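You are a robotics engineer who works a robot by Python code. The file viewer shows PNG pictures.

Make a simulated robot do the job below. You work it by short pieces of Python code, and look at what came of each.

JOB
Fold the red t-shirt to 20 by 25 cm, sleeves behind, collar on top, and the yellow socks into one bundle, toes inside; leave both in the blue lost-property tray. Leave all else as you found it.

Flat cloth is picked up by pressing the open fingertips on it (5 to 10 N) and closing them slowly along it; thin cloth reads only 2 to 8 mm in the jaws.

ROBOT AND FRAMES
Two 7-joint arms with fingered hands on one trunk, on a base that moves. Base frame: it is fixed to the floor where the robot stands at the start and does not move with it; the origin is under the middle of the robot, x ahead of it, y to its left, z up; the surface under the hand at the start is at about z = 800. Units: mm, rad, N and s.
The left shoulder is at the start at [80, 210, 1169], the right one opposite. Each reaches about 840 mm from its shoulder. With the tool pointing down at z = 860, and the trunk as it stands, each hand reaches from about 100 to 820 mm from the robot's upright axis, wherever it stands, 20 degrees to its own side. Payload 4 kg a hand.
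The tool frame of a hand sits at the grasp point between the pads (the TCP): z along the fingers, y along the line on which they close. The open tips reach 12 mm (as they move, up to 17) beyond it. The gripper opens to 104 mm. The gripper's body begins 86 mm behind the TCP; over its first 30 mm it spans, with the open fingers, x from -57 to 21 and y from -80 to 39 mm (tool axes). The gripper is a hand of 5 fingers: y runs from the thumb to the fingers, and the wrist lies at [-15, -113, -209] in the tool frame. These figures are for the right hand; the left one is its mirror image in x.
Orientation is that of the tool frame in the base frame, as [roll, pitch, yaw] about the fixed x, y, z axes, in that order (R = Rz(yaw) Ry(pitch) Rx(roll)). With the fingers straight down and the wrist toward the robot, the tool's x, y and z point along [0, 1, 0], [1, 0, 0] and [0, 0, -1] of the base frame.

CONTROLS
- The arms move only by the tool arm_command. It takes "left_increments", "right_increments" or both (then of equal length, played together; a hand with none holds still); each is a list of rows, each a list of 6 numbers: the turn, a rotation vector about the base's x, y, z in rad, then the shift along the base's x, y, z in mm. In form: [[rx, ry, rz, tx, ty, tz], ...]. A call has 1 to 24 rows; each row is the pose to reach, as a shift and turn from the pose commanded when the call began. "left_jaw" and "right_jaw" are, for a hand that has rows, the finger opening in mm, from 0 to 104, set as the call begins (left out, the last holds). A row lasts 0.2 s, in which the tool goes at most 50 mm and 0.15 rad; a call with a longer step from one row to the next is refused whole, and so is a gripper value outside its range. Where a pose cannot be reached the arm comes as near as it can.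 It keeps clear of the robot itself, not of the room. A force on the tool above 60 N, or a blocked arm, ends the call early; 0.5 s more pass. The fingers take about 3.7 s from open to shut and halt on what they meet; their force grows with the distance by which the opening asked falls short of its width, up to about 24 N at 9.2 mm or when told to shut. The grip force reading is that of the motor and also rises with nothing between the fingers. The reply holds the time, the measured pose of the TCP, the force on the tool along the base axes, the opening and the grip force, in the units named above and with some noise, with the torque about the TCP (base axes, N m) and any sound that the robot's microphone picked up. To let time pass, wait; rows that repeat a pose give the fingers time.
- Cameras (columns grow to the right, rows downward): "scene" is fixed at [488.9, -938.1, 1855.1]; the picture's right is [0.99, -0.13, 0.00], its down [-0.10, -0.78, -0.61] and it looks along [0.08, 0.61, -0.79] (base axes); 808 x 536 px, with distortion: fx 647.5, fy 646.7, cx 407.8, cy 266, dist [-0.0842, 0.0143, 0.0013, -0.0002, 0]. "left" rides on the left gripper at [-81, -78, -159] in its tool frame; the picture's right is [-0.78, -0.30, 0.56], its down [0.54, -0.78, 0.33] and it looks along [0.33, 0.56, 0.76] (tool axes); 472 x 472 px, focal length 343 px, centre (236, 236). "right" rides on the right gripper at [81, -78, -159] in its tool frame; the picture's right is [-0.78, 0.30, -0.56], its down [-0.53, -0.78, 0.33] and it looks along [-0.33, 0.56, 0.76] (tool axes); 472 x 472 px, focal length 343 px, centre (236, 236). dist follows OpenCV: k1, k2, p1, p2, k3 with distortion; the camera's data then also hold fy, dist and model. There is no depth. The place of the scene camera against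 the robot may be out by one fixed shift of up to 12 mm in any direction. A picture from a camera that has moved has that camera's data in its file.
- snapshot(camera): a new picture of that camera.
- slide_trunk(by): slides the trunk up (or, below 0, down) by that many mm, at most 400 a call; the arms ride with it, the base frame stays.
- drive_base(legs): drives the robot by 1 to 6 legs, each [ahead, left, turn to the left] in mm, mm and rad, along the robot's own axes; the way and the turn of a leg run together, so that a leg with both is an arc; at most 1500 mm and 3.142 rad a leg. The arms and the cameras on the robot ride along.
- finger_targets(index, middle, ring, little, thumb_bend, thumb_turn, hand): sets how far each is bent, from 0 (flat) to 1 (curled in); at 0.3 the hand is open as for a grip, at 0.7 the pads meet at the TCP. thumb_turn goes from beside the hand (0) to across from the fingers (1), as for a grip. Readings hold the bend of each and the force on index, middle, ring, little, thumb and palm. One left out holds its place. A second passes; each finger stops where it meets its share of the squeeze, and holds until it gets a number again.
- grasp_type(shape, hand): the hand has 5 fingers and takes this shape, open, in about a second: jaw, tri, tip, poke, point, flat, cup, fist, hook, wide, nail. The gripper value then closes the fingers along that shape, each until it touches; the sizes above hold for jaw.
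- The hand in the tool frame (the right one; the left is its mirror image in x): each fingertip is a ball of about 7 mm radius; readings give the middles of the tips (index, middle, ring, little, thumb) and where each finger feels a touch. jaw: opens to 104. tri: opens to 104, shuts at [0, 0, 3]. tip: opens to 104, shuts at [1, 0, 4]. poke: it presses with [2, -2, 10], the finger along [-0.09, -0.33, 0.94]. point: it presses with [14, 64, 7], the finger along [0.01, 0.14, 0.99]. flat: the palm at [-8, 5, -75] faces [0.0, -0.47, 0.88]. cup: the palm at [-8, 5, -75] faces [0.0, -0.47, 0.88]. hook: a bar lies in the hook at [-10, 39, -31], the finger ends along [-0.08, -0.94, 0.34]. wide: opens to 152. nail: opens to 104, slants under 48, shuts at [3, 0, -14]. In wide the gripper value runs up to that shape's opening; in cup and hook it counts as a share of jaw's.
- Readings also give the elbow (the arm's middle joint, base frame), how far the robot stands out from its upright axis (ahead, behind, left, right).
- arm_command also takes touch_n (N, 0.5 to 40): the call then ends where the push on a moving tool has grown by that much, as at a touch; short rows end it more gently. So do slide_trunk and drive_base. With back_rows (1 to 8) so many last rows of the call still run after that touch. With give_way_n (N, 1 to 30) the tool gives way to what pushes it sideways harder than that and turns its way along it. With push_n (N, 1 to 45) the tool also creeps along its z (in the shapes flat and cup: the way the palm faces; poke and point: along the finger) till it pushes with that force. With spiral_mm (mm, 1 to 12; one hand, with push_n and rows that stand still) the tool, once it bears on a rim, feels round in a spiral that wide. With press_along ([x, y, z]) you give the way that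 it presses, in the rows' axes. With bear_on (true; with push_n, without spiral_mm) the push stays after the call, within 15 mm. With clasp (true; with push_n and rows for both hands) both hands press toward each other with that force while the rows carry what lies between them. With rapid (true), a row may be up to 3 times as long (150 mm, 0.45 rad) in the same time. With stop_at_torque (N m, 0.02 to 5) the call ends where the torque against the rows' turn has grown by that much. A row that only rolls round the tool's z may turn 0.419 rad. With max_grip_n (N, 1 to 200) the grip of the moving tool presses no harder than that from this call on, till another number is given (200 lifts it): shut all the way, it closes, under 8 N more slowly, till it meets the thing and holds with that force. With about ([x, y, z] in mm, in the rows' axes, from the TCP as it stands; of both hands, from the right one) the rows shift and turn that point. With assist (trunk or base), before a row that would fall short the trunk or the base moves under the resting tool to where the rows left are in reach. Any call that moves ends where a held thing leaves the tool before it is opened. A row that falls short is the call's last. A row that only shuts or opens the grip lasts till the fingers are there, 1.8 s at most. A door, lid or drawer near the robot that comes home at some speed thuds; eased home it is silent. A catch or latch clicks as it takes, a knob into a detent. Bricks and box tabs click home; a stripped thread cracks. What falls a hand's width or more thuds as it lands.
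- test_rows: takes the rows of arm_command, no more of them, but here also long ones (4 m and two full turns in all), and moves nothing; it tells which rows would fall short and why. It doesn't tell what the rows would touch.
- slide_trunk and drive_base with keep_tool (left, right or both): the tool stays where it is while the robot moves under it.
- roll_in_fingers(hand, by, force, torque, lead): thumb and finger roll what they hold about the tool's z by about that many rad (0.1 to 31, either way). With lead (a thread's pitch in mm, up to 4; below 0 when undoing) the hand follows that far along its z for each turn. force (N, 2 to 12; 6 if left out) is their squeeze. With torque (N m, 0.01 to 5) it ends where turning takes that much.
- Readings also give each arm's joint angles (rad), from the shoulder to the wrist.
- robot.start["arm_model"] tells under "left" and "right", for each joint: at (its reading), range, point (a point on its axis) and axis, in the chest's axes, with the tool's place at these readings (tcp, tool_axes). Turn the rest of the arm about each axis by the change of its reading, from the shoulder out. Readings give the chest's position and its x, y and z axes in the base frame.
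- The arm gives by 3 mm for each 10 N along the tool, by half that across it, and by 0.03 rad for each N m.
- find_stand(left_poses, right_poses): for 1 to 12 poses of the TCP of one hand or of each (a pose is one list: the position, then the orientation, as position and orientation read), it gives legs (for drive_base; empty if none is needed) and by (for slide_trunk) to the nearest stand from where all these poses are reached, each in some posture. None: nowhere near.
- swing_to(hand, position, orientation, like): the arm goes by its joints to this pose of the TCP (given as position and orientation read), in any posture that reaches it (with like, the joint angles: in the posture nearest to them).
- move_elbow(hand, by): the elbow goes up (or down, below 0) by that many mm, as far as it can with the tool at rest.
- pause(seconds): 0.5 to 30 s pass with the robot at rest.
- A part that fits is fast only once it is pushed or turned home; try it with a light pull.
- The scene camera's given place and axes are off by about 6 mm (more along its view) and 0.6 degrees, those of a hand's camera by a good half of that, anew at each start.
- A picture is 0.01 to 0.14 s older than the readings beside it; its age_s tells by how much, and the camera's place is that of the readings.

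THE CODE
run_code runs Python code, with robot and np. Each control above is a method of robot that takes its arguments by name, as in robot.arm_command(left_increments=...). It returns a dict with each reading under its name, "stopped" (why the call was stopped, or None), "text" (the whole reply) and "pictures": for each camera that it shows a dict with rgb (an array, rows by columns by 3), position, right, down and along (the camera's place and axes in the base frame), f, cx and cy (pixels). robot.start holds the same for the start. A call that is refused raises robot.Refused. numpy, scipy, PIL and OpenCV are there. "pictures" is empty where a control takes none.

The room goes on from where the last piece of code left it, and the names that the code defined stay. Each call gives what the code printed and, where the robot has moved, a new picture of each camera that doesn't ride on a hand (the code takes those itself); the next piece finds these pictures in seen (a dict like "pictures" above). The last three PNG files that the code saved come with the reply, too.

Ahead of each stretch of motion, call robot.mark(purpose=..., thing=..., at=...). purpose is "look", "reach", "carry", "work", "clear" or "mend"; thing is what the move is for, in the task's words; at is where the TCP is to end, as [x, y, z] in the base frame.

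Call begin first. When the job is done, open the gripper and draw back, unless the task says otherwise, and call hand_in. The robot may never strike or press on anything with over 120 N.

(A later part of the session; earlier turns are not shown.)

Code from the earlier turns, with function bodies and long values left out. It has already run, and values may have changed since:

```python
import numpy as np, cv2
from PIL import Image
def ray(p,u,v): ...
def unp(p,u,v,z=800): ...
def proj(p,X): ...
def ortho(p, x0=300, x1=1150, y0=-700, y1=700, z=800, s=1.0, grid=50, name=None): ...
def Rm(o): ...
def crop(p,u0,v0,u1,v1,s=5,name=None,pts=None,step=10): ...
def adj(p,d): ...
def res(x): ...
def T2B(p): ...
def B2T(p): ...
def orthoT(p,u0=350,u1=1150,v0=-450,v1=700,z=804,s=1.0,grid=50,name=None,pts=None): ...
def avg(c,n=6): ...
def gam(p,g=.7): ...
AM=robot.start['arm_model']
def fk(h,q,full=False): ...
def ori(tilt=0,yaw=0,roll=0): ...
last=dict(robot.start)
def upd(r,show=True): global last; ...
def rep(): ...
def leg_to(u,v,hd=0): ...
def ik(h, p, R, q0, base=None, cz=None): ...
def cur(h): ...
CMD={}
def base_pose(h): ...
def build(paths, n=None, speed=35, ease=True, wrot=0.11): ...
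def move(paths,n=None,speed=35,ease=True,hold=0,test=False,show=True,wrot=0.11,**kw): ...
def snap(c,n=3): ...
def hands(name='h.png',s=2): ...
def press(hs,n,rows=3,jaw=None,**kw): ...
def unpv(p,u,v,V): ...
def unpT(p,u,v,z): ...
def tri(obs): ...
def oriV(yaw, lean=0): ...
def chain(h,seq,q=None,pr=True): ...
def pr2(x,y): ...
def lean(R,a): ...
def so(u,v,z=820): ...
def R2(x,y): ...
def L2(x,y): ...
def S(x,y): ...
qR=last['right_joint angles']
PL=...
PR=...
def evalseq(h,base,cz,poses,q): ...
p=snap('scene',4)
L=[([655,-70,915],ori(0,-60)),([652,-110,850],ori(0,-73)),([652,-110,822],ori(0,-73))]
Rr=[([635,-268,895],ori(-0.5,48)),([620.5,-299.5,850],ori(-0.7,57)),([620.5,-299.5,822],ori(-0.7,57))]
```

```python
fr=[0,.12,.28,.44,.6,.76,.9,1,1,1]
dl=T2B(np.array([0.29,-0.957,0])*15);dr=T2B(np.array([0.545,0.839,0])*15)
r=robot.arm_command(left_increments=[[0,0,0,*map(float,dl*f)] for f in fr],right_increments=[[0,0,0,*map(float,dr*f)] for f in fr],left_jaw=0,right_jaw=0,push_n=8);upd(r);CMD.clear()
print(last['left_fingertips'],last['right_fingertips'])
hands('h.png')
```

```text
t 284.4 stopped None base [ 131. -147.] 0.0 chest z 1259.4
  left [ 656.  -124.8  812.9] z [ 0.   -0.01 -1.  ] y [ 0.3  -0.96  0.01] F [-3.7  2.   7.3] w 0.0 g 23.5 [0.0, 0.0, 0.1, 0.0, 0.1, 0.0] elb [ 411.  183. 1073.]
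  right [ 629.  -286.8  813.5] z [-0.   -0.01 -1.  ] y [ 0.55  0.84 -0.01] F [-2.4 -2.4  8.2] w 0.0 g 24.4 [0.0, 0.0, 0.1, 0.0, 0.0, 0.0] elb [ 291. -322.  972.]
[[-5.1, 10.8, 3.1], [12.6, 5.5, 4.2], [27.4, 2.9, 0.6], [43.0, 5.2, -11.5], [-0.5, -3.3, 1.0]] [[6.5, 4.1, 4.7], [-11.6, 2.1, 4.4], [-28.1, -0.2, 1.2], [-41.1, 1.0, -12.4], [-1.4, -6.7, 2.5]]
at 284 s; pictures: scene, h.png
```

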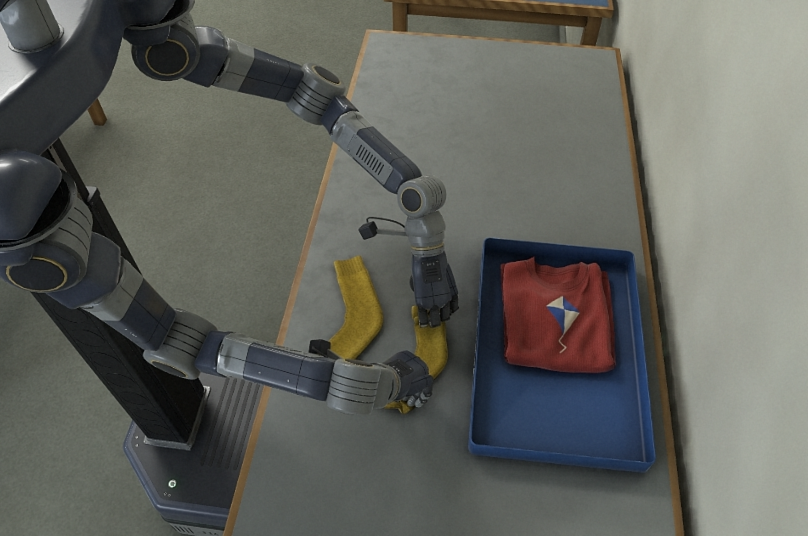

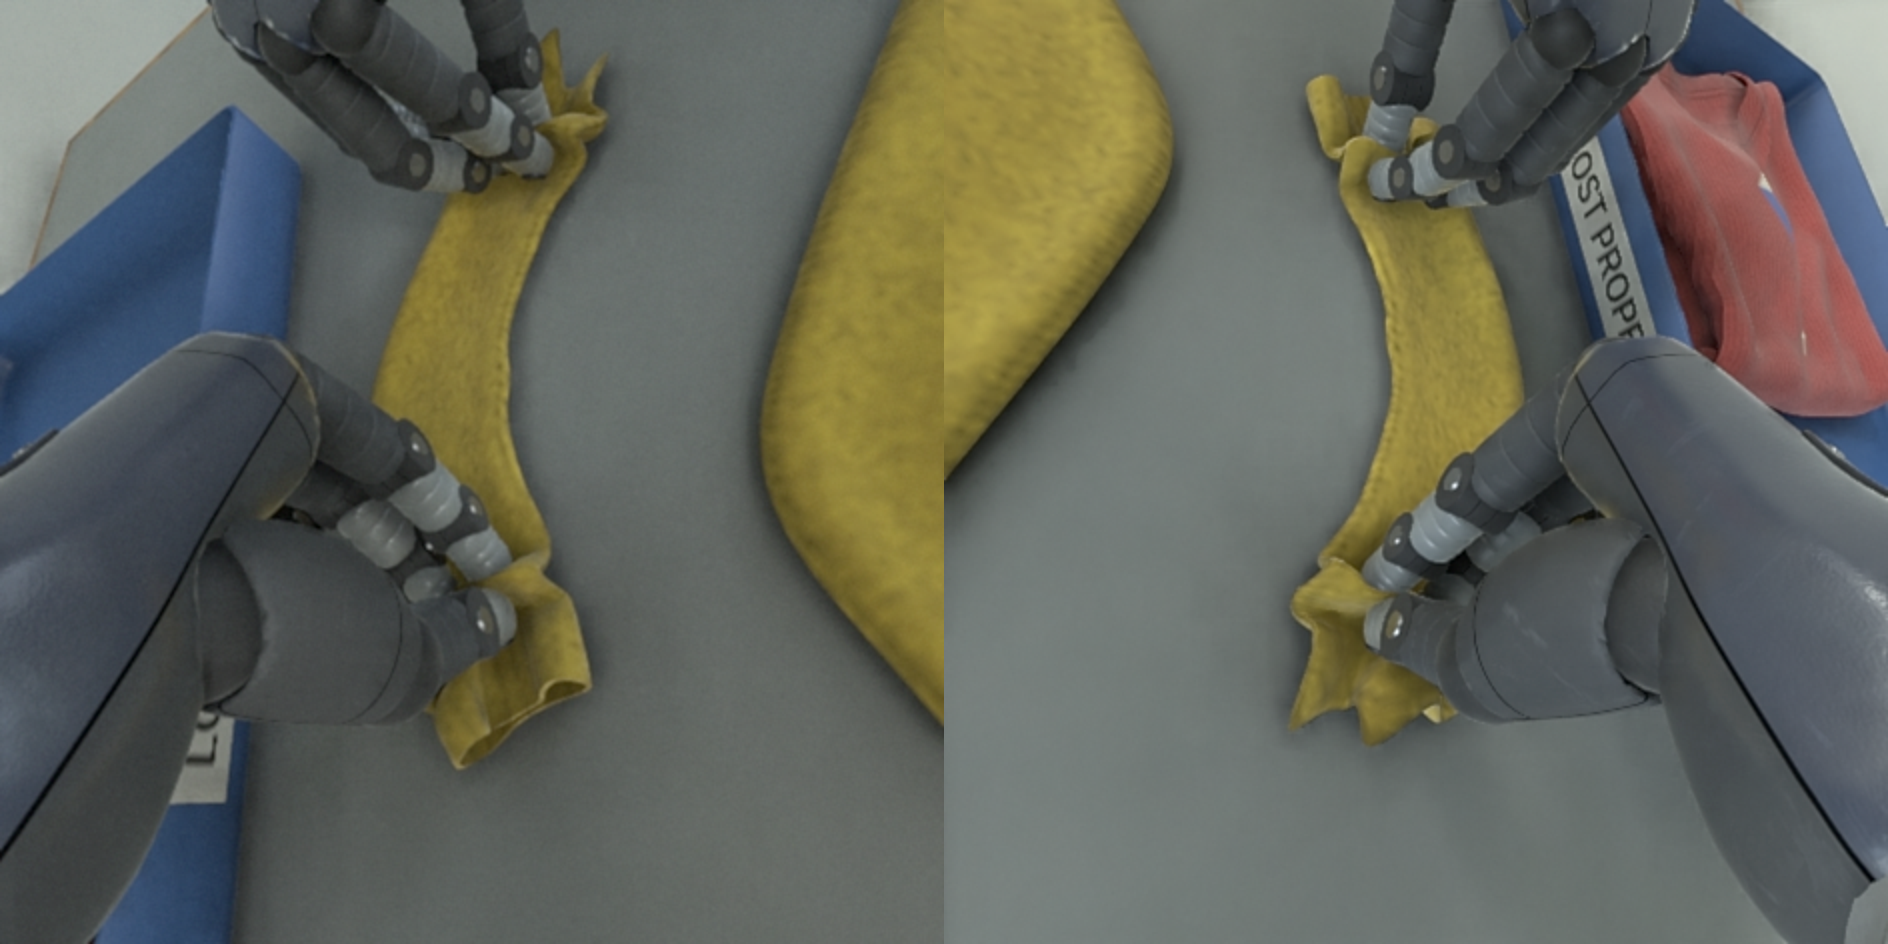

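```python
robot.mark(purpose='carry',thing='yellow sock, onto the other sock',at=list(T2B([496,-226,820])))
L=[([650,-124,845],ori(0,-73)),([590,-100,875],ori(0,-71)),([512,-69,862],ori(0,-68))]
Rr=[([624,-282,845],ori(-0.7,57)),([570,-258,875],ori(-0.7,59)),([499.5,-227,862],ori(-0.7,62))]
move({'left':L,'right':Rr},speed=25,test=True)
r=move({'left':L,'right':Rr},speed=25)
hands('h.png')
p=snap('scene',4)
crop(p,260,220,480,440,5,'c.png')
```

```text
10 rows: every row is in reach
left fingertips at the last pose, as now bent (base frame): [[474.0, -207.0, 855.0], [491.0, -199.0, 854.0], [506.0, -195.0, 858.0], [521.0, -195.0, 870.0], [478.0, -192.0, 856.0]]
right fingertips at the last pose, as now bent (base frame): [[424.0, -338.0, 852.0], [436.0, -352.0, 853.0], [446.0, -364.0, 856.0], [458.0, -373.0, 869.0], [422.0, -351.0, 854.0]]
t 287.0 stopped None base [ 131. -147.] 0.0 chest z 1259.2
  left [512.5 -69.2 858.5] z [-0.01  0.01 -1.  ] y [ 0.37 -0.93 -0.01] F [-0.6  1.8  1.5] w 0.0 g 24.1 [0.0, 0.0, 0.0, 0.0, 0.1, 0.0] elb [ 292.  271. 1062.]
  right [ 499.3 -226.3  857.4] z [-0.01 -0.01 -1.  ] y [ 0.47  0.88 -0.01] F [ 0.9 -0.1 -0.5] w 0.0 g 23.8 [0.0, 0.0, 0.1, 0.1, 0.0, 0.1] elb [ 182. -368.  960.]
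["left joints allow a turn about the tool's z of: [3.142, -3.316]", "right joints allow a turn about the tool's z of: [2.094, -0.873]"]
at 287 s; pictures: scene, h.png, c.png
```

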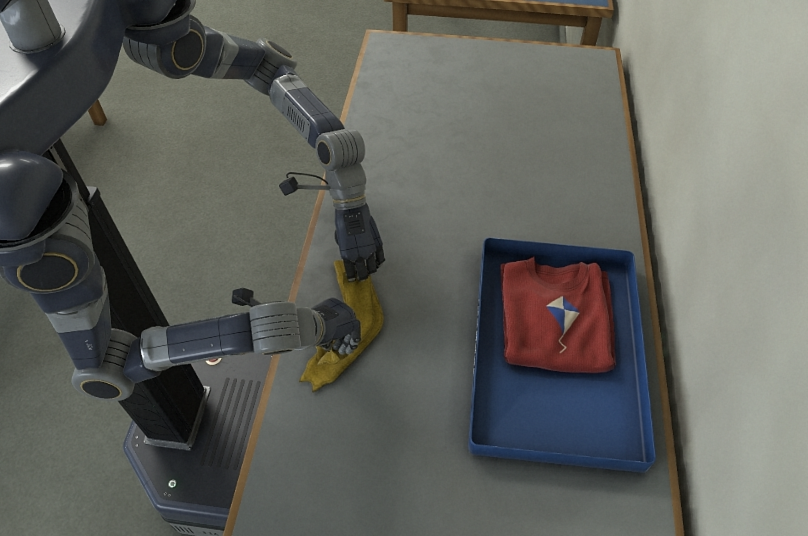

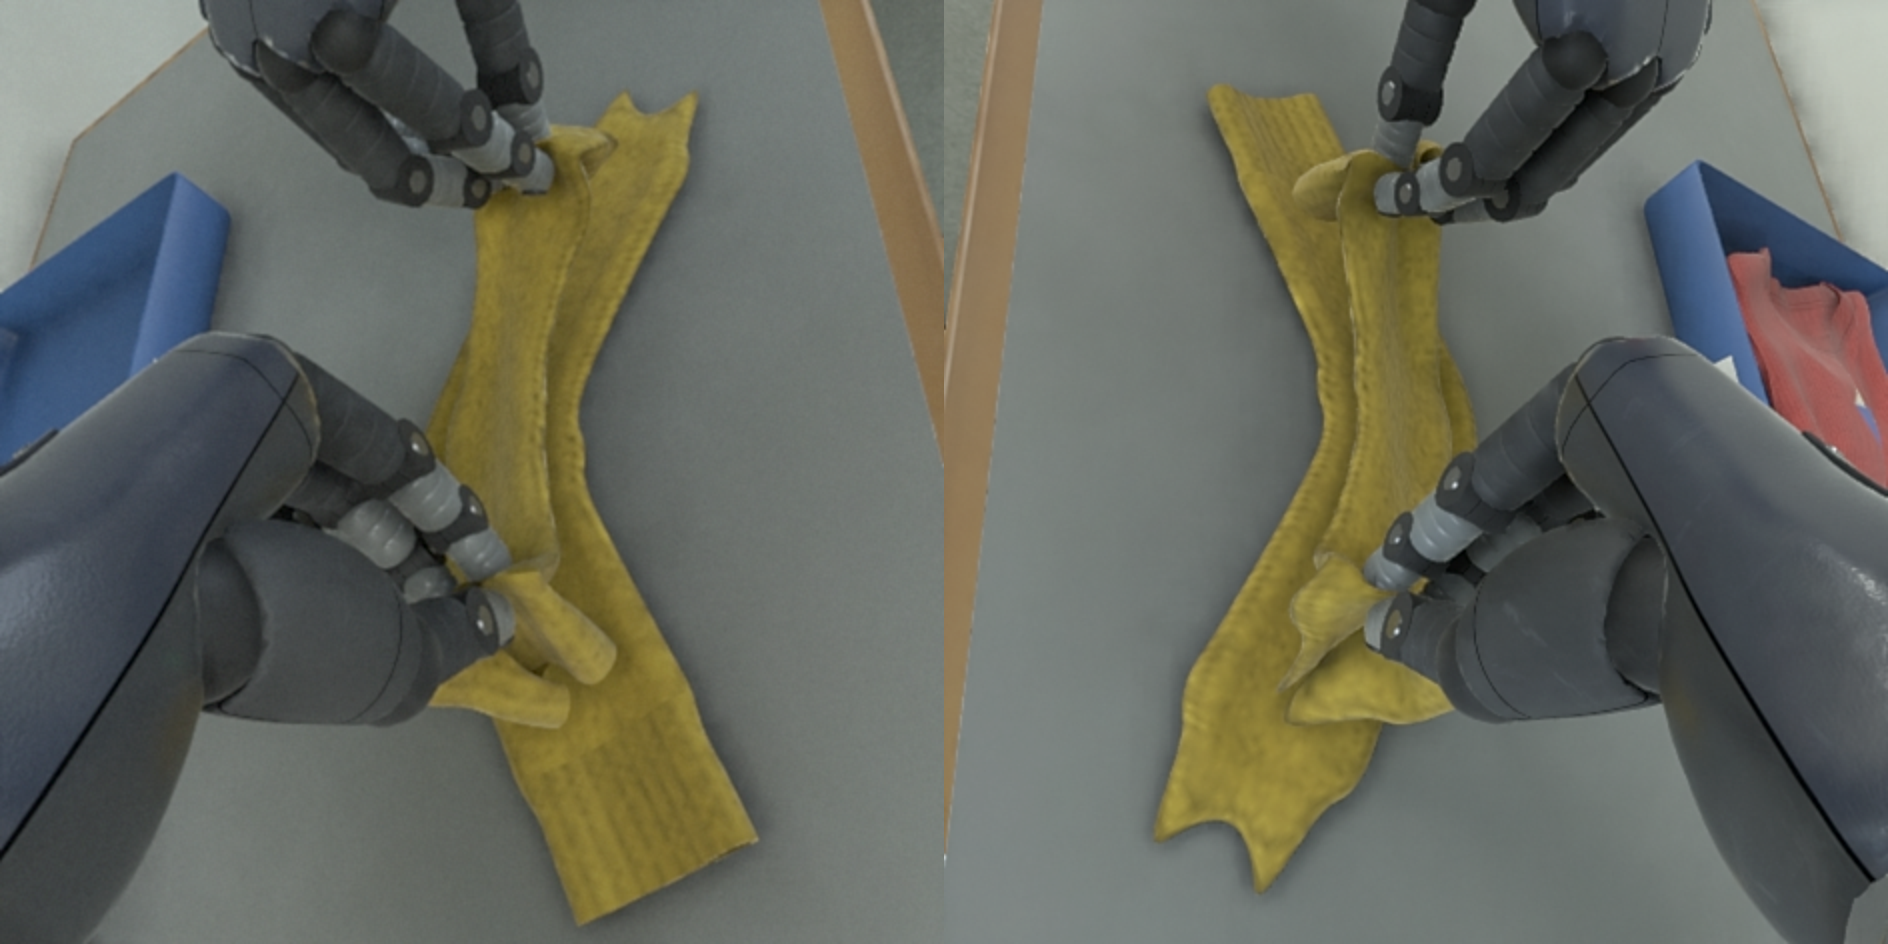

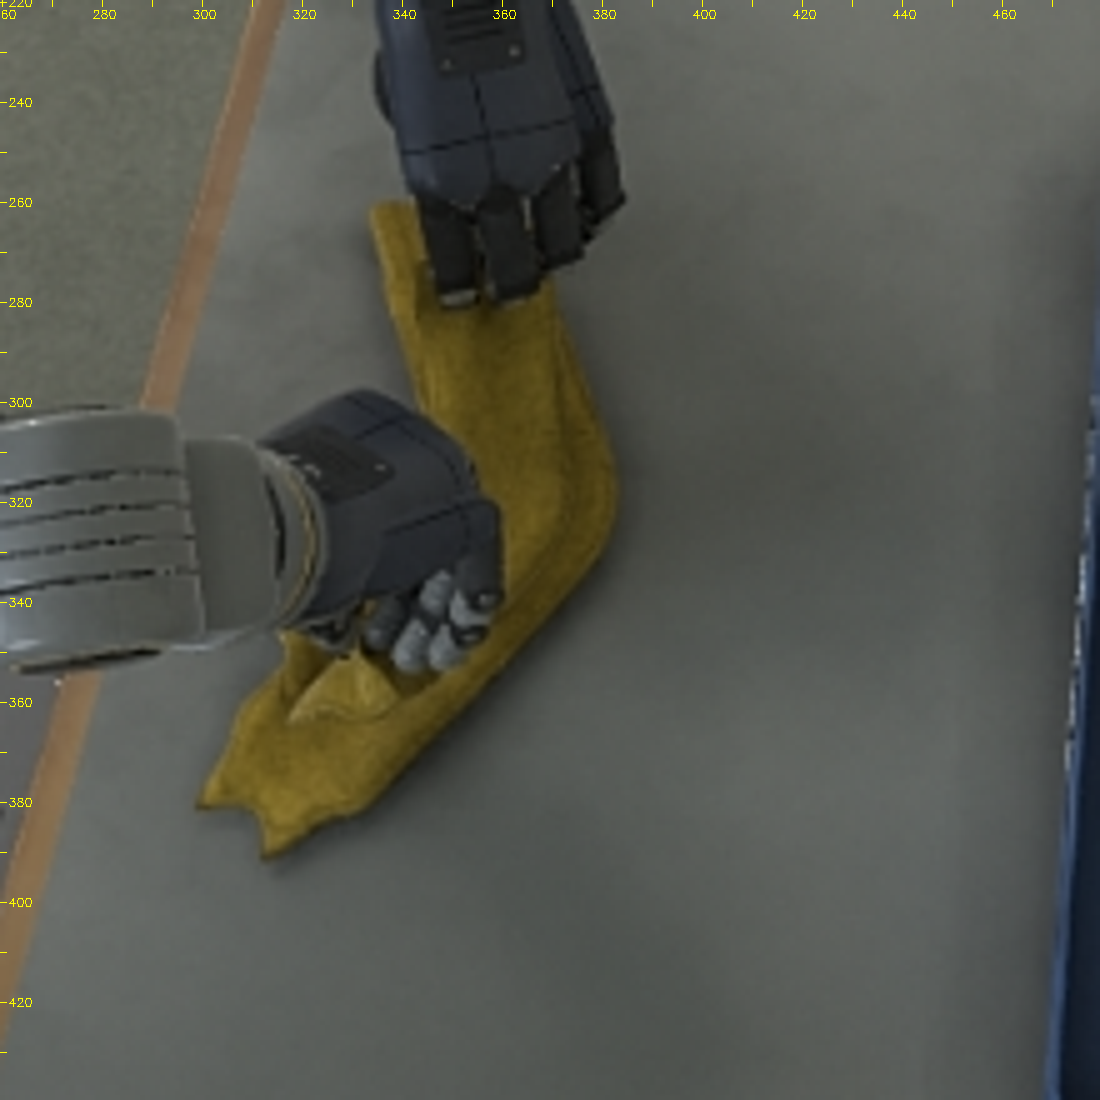

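```python
r=move({'left':[([508,-67,816.5],None)],'right':[([495.5,-226,816.5],None)]},n=5,show=False)
robot.mark(purpose='clear',thing='yellow socks',at=list(T2B([480,-255,860])))
al=np.array([-0.37,0.93,0]);ar=np.array([-0.47,-0.88,0])
pl=np.array([508,-67,816.5]);pr=np.array([495.5,-226,816.5])
r=move({'left':[(pl+al*15,None)],'right':[(pr+ar*15,None)]},n=7,left_jaw=36,right_jaw=36)
hands('h.png')
```

```text
["left joints allow a turn about the tool's z of: [3.142, -3.142]", "right joints allow a turn about the tool's z of: [2.443, -1.047]"]
t 291.0 stopped None base [ 131. -147.] 0.0 chest z 1259.2
  left [502.8 -53.2 813.8] z [-0.01  0.   -1.  ] y [ 0.37 -0.93 -0.01] F [-0.9 -0.4  2.8] w 24.1 g 4.8 [0.0, 0.0, 0.0, 0.1, 0.1, 0.0] elb [ 268.  273. 1055.]
  right [ 488.3 -240.1  816.1] z [-0.01 -0.01 -1.  ] y [ 0.47  0.88 -0.02] F [-0.8  0.4 -1.3] w 27.2 g 3.1 [0.0, 0.0, 0.1, 0.0, 0.1, 0.0] elb [ 157. -382.  964.]
["left joints allow a turn about the tool's z of: [3.142, -3.316]", "right joints allow a turn about the tool's z of: [2.269, -1.047]"]
at 292 s; pictures: scene, h.png
```

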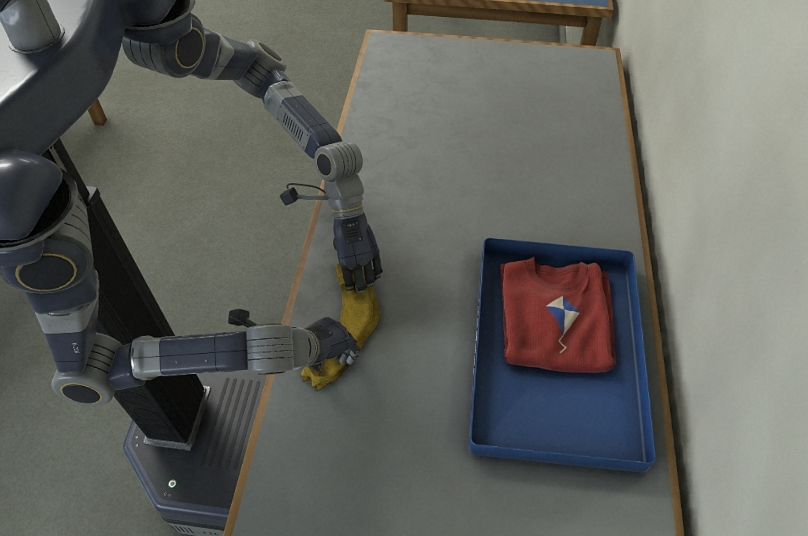

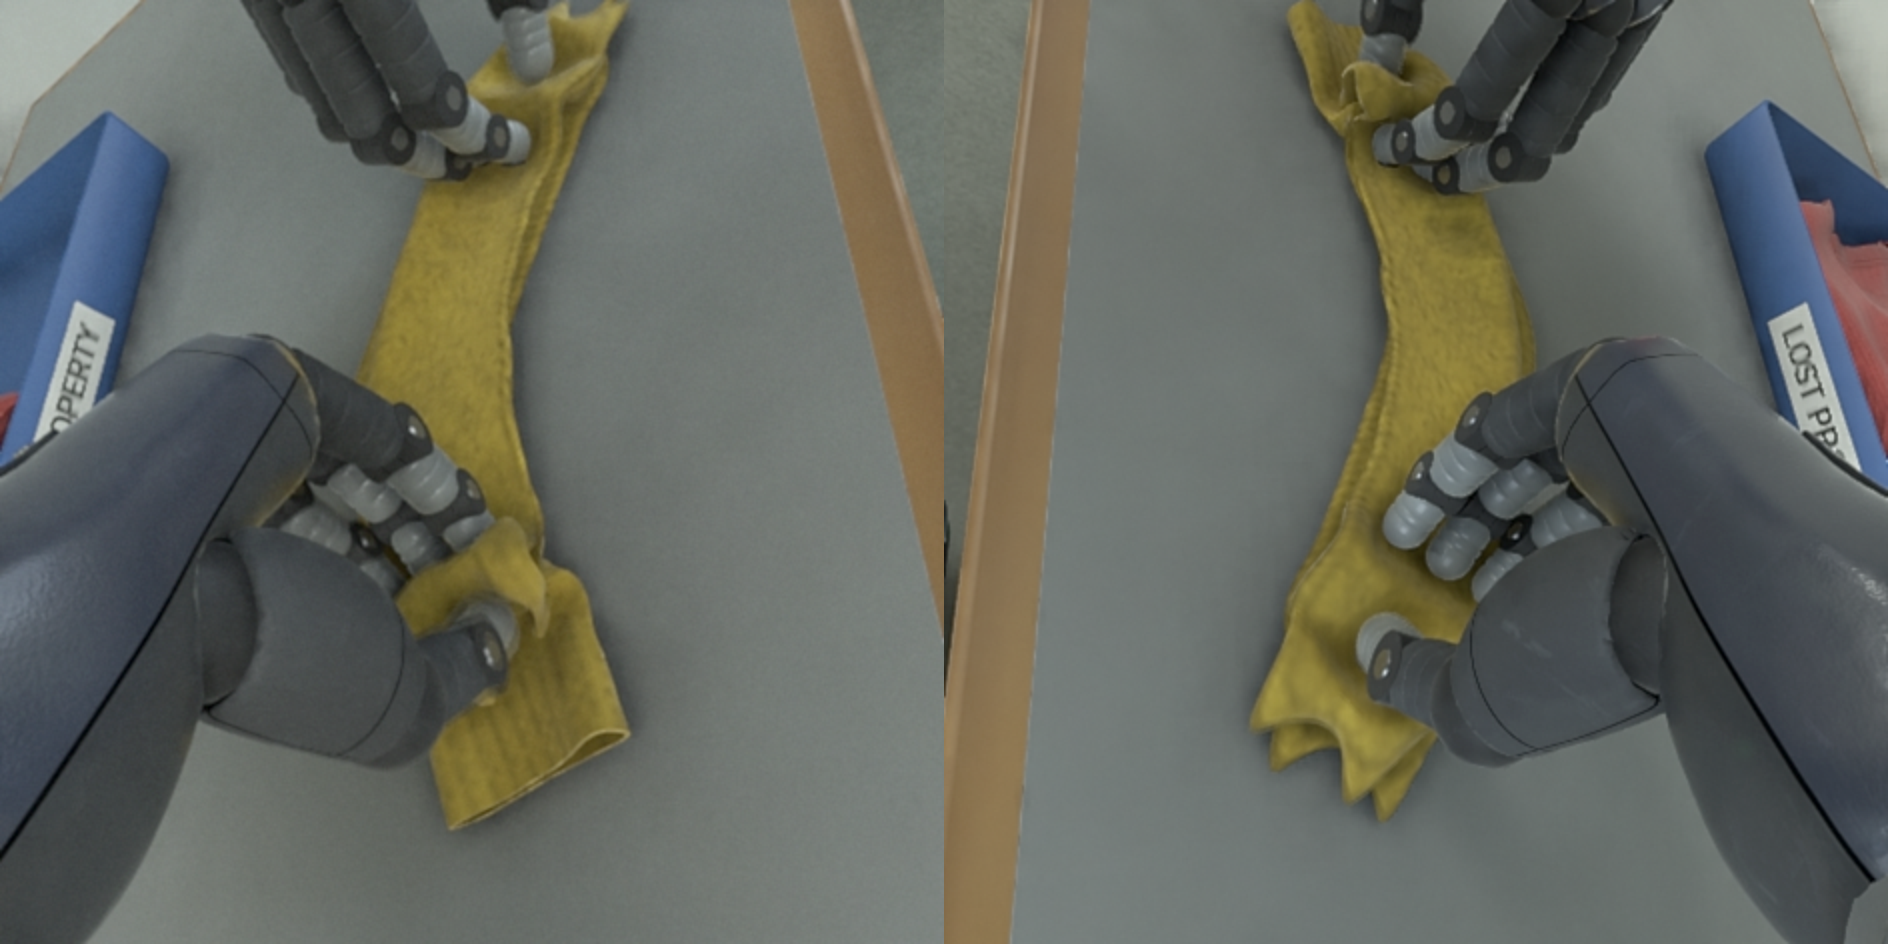

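```python
r=move({'left':[([502,-51,832],None),([494,-32,858],None)],'right':[([488,-241,832],None),([474,-268,852],None)]},n=5)
hands('h.png')
p=snap('scene',4);pl_=snap('left',3);pr_=snap('right',3)
ims=[orthoT(q,420,620,-330,40,z=808,s=2.8,grid=20) for q in(pl_,pr_,p)]
Image.fromarray(np.hstack(ims)).save('o.png')
```

```text
t 294.1 stopped None base [ 131. -147.] 0.0 chest z 1259.2
  left [493.7 -31.9 854.3] z [-0.01  0.01 -1.  ] y [ 0.37 -0.93 -0.01] F [-1.2 -0.6  1.7] w 35.0 g 0.1 [0.1, 0.0, 0.0, 0.0, 0.0, 0.1] elb [ 255.  293. 1074.]
  right [ 473.9 -268.9  851.4] z [-0.01 -0.01 -1.  ] y [ 0.47  0.88 -0.02] F [-0.6  0.9 -0.4] w 36.1 g 0.1 [0.1, 0.1, 0.0, 0.0, 0.0, 0.0] elb [ 150. -379.  966.]
["left joints allow a turn about the tool's z of: [3.142, -3.316]", "right joints allow a turn about the tool's z of: [2.094, -0.698]"]
at 294 s; pictures: scene, h.png, o.png
```

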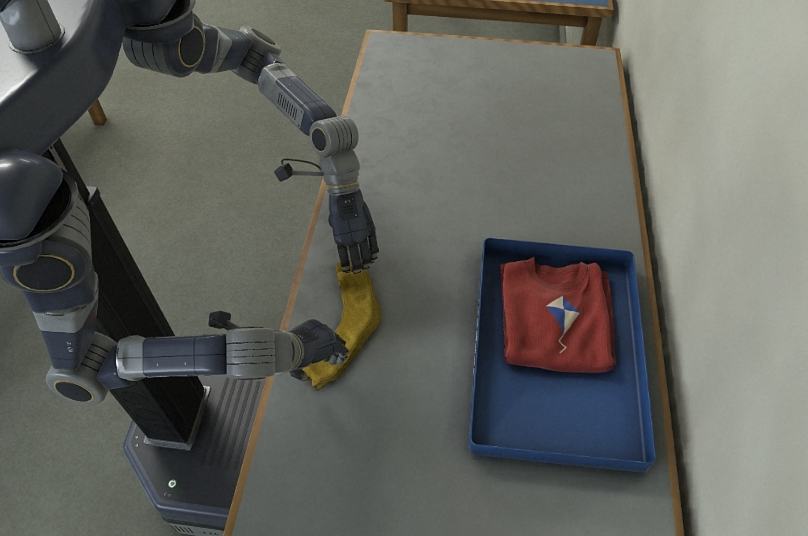

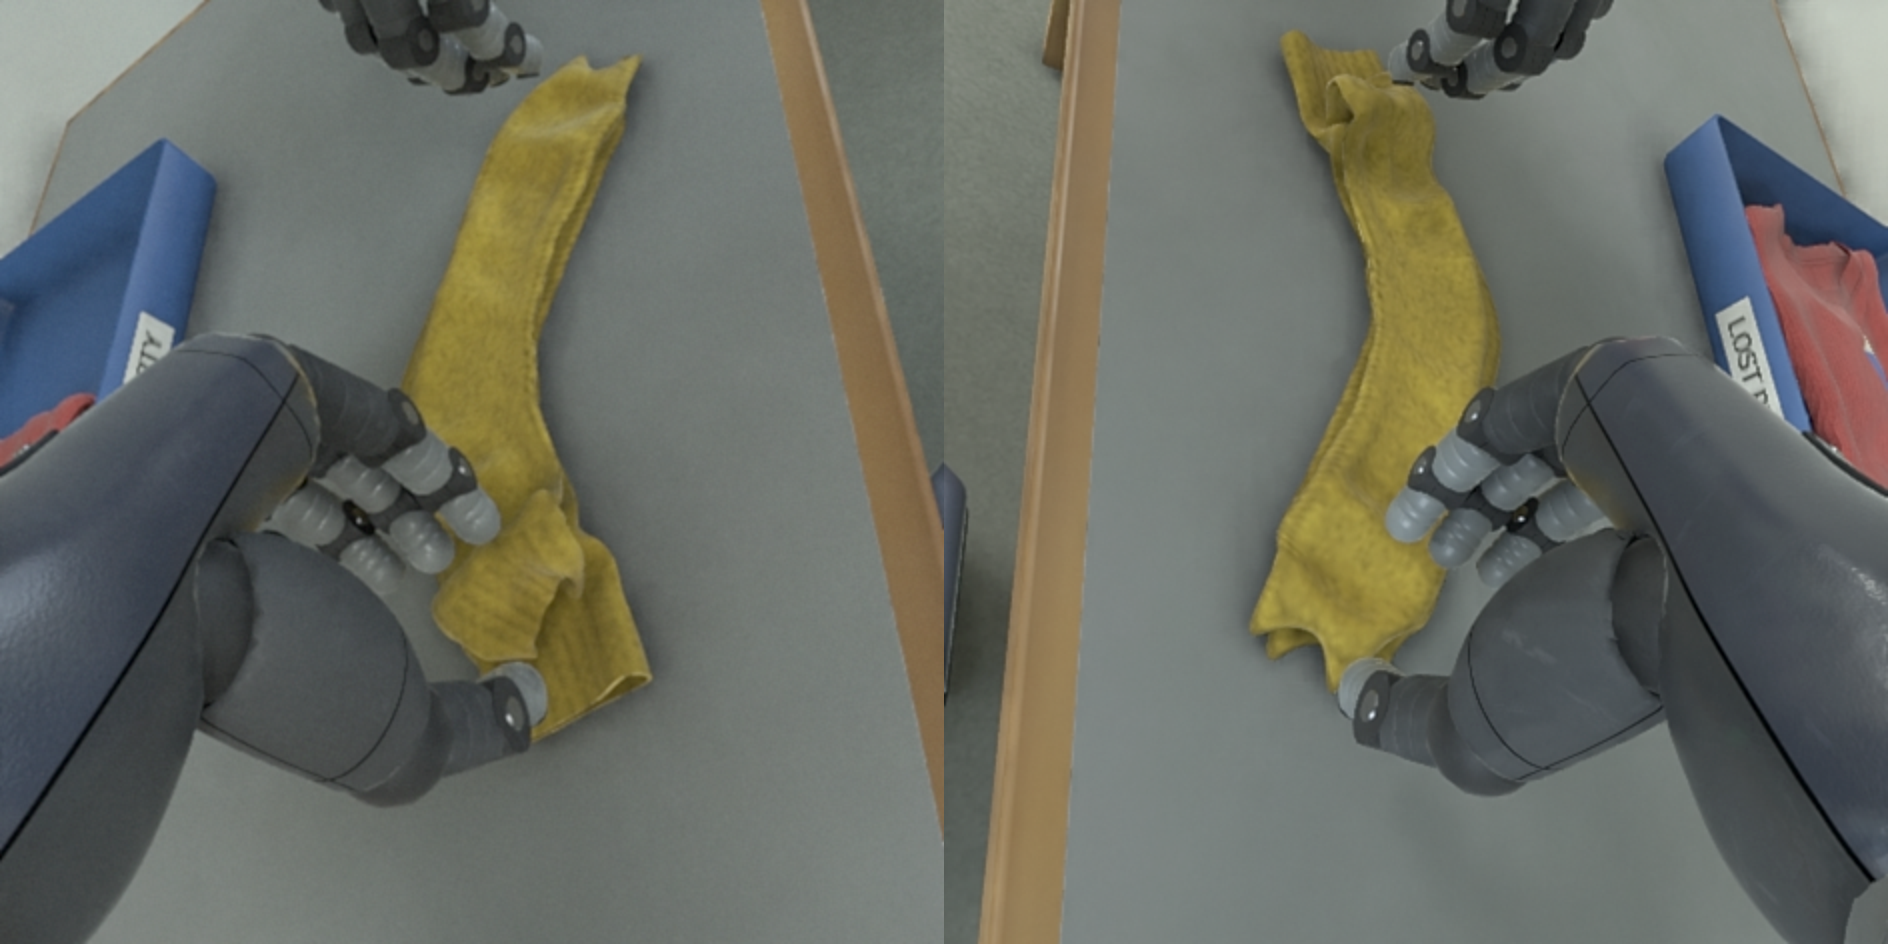

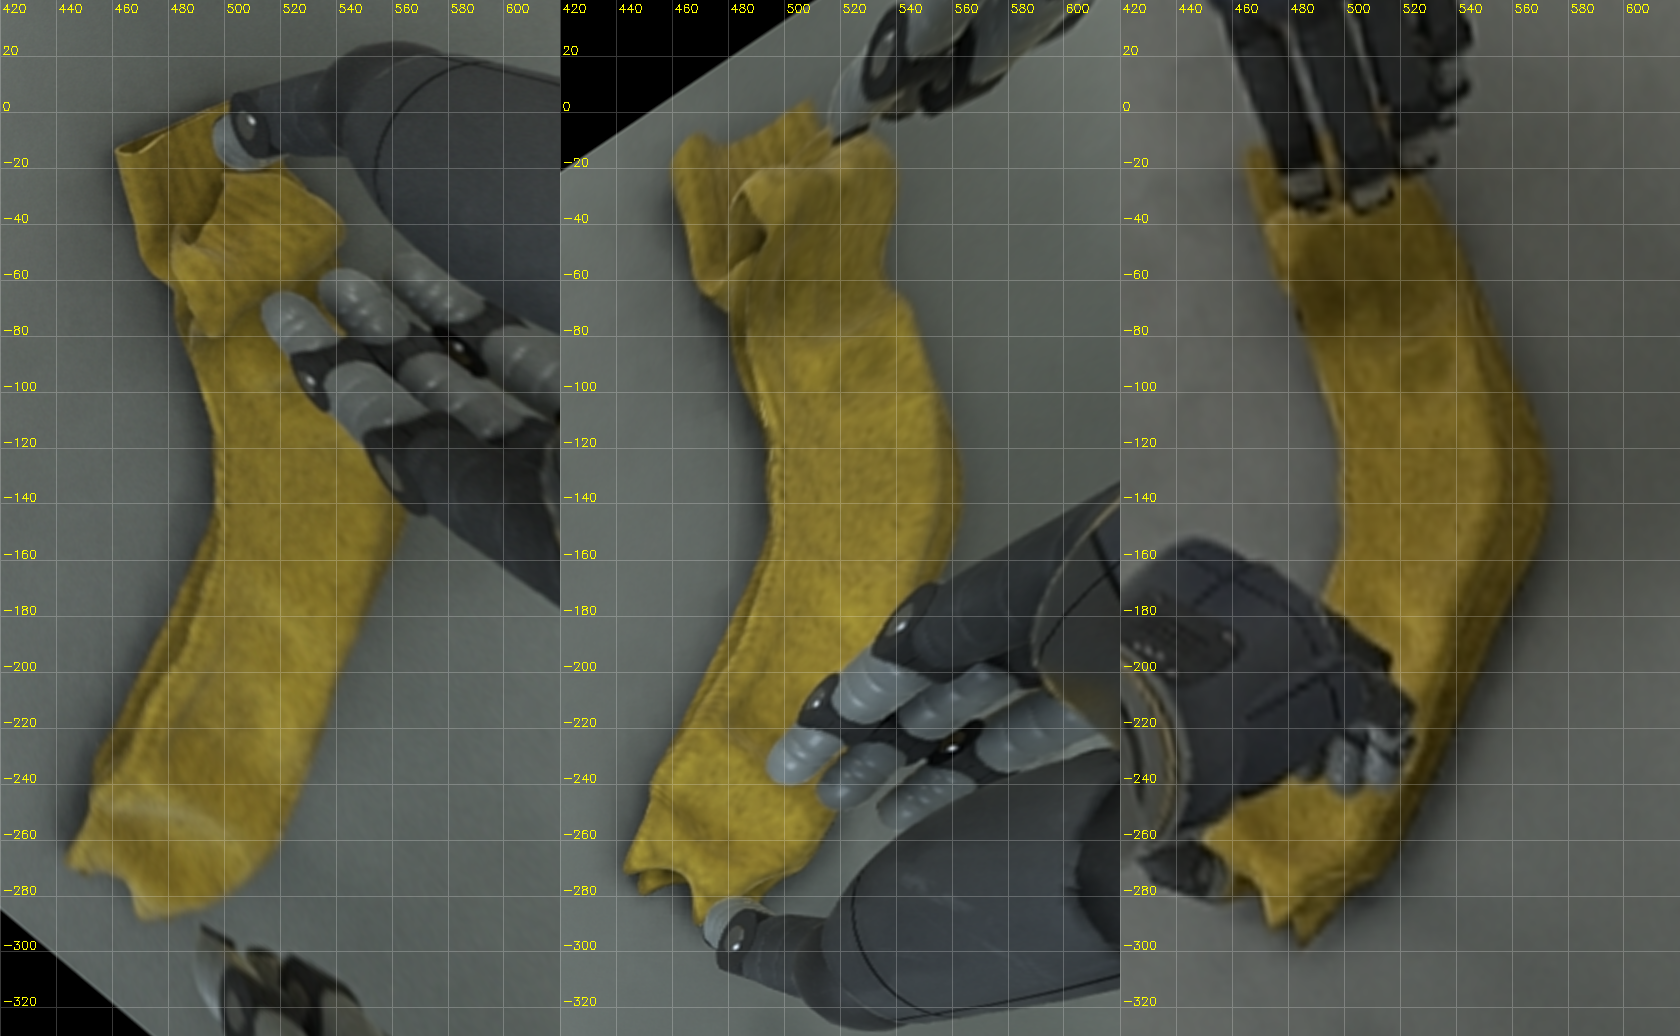

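```python
robot.mark(purpose='reach',thing='yellow socks, cuffs and toes',at=list(T2B([488,-23,814])))
L=[([489,-22,846],ori(3.3,-70)),([488,-23,821],ori(3.3,-70))]
Rr=[([480,-258,856],ori(-0.7,5)),([481,-254,848],ori(-0.7,-23))]
move({'left':L,'right':Rr},speed=25,wrot=.13,test=True)
r=move({'left':L,'right':Rr},speed=25,wrot=.13,left_jaw=41,right_jaw=74,show=False)
r=press(['left'],8,5)
hands('h.png')
```

```text
14 rows: every row is in reach
left fingertips at the last pose, as now bent (base frame): [[463.0, -171.0, 814.0], [480.0, -169.0, 814.0], [497.0, -169.0, 817.0], [512.0, -169.0, 831.0], [464.0, -120.0, 812.0]]
right fingertips at the last pose, as now bent (base frame): [[425.0, -378.0, 843.0], [414.0, -392.0, 843.0], [405.0, -404.0, 847.0], [397.0, -419.0, 859.0], [380.0, -352.0, 845.0]]
["left joints allow a turn about the tool's z of: [3.316, -3.491]", "right joints allow a turn about the tool's z of: [0.698, -2.269]"]
t 298.7 stopped None base [ 131. -147.] 0.0 chest z 1259.0
  left [488.4 -24.1 814.4] z [ 0.02 -0.06 -1.  ] y [ 0.34 -0.94  0.06] F [1.3 0.6 7.8] w 41.4 g 0.0 [0.0, 0.1, 0.0, 0.0, 0.1, 0.1] elb [ 231.  288. 1065.]
  right [ 481.3 -254.5  847.5] z [-0.02 -0.   -1.  ] y [ 0.92 -0.39 -0.01] F [ 0.4 -2.2  0. ] w 72.5 g 0.1 [0.2, 0.1, 0.0, 0.0, 0.1, 0.0] elb [ 145. -397.  968.]
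[]
at 299 s; pictures: scene, h.png
```

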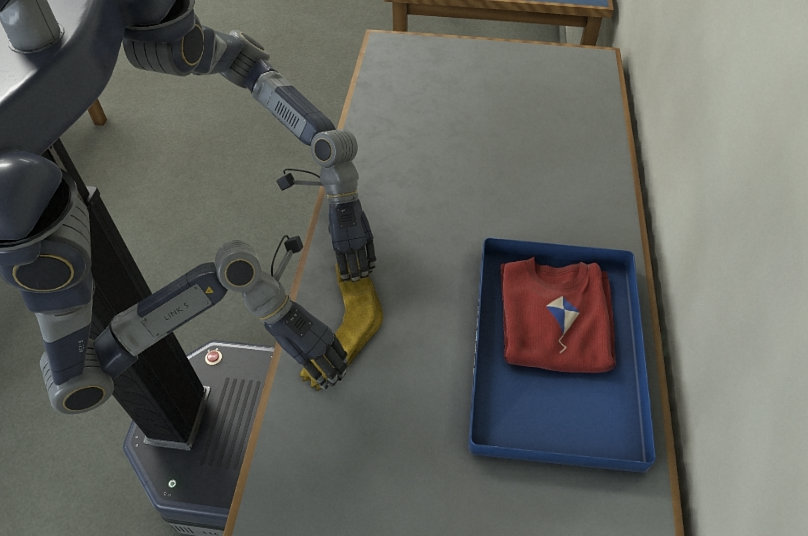

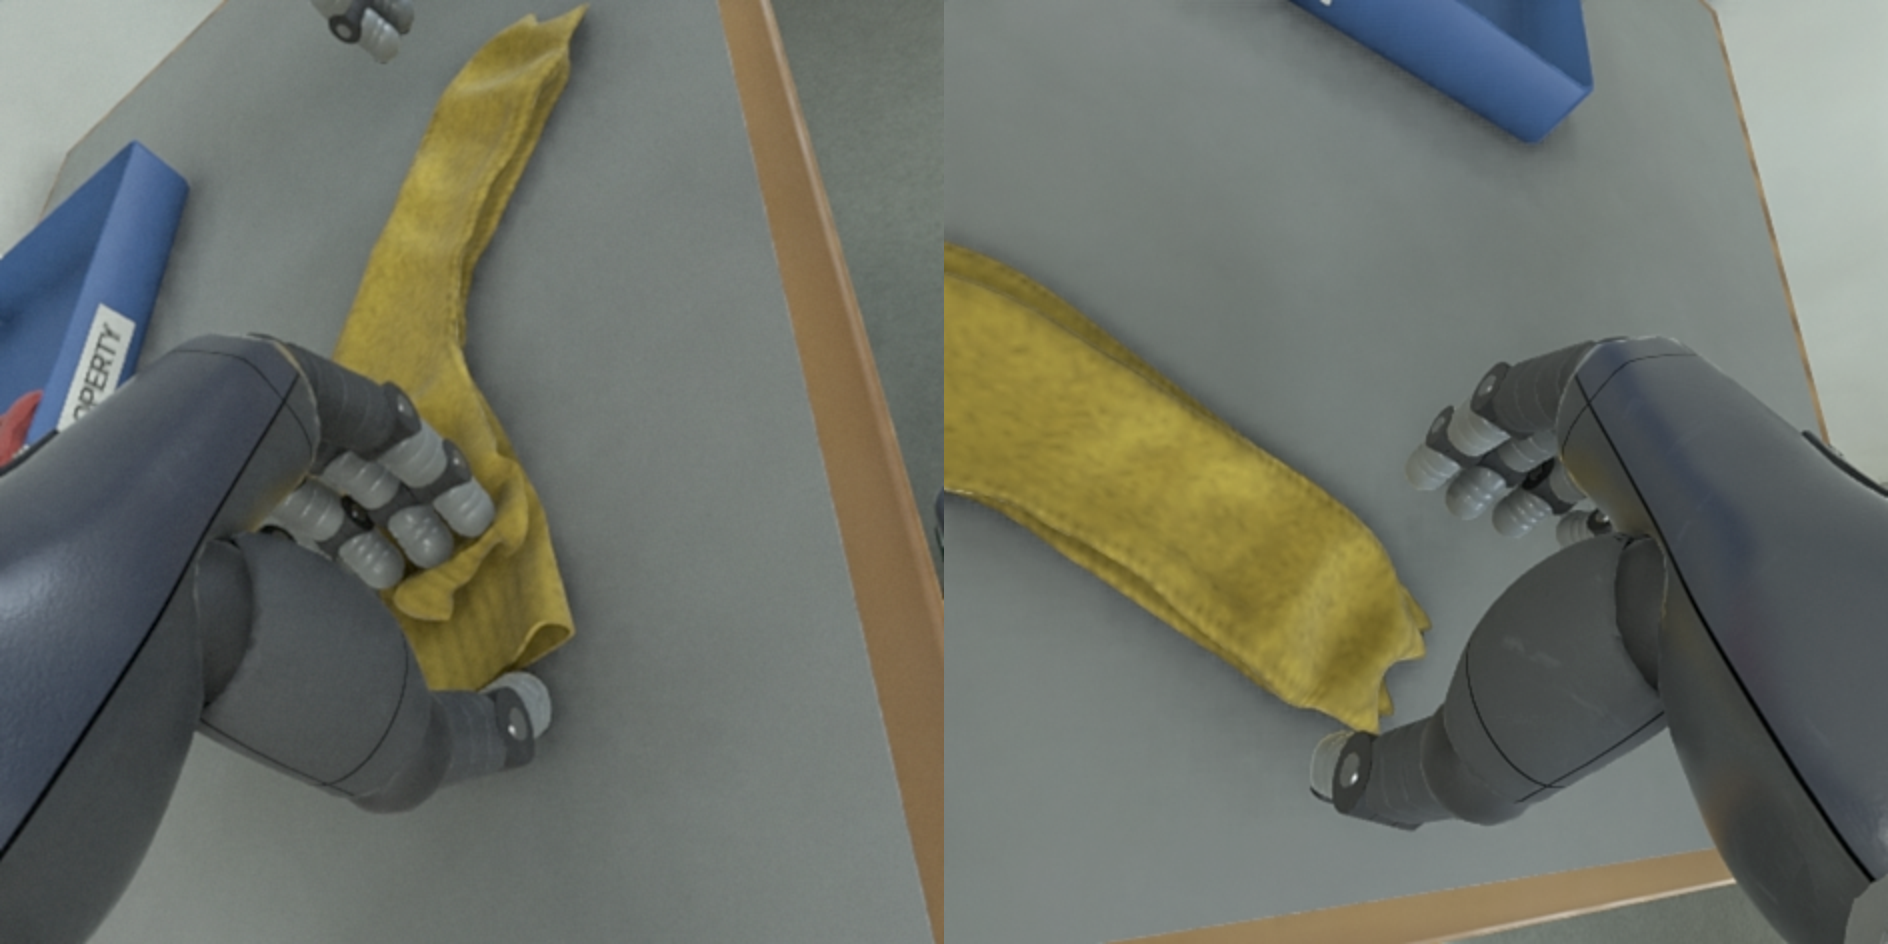

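```python
CMD.clear();pl,_=cur('left')
r=move({'left':[(pl,ori(5.2,-70))]},n=1,hold=2,push_n=8)
```

```text
t 299.7 stopped None base [ 131. -147.] 0.0 chest z 1259.0
  left [488.6 -23.8 814.5] z [ 0.03 -0.08 -1.  ] y [ 0.34 -0.94  0.09] F [0.4 1.7 8.3] w 41.7 g 0.1 [0.0, 0.0, 0.0, 0.1, 4.4, 0.0] elb [ 225.  289. 1064.]
  right [ 481.2 -254.4  847.5] z [-0.02 -0.   -1.  ] y [ 0.92 -0.39 -0.01] F [ 0.3 -2.1 -0.1] w 72.5 g 0.0 [0.1, 0.0, 0.1, 0.0, 0.1, 0.0] elb [ 145. -397.  968.]
["left joints allow a turn about the tool's z of: [3.316, -3.491]"]
at 300 s; pictures: scene
```

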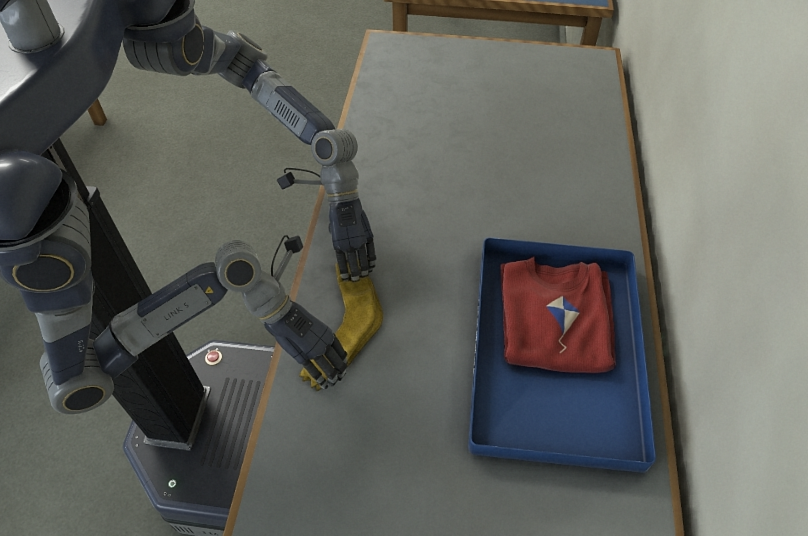

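```python
r=press(['left'],9,10,jaw=0)
print(last['left_fingertips'])
hands('h.png')
p=snap('scene',4);pl_=snap('left',3);pr_=snap('right',3)
ims=[orthoT(q,420,620,-330,40,z=808,s=2.8,grid=20) for q in(pl_,pr_,p)]
Image.fromarray(np.hstack(ims)).save('o.png')
```

```text
t 303.3 stopped None base [ 131. -147.] 0.0 chest z 1259.0
  left [488.8 -25.  815.5] z [ 0.03 -0.09 -1.  ] y [ 0.34 -0.94  0.09] F [ 0.9 -0.3  8.6] w 0.0 g 23.8 [0.0, 0.0, 0.0, 0.1, 0.0, 0.0] elb [ 225.  289. 1064.]
  right [ 481.1 -254.7  847.6] z [-0.02 -0.   -1.  ] y [ 0.92 -0.39 -0.01] F [ 0.4 -2.2 -0.1] w 72.5 g 0.1 [0.0, 0.1, 0.0, 0.1, 0.1, 0.1] elb [ 145. -397.  968.]
[]
[[-6.5, 4.8, 5.6], [11.3, 5.2, 3.6], [28.3, 0.0, 0.7], [43.8, 2.0, -11.9], [0.6, -6.7, 3.1]]
at 303 s; pictures: scene, h.png, o.png
```

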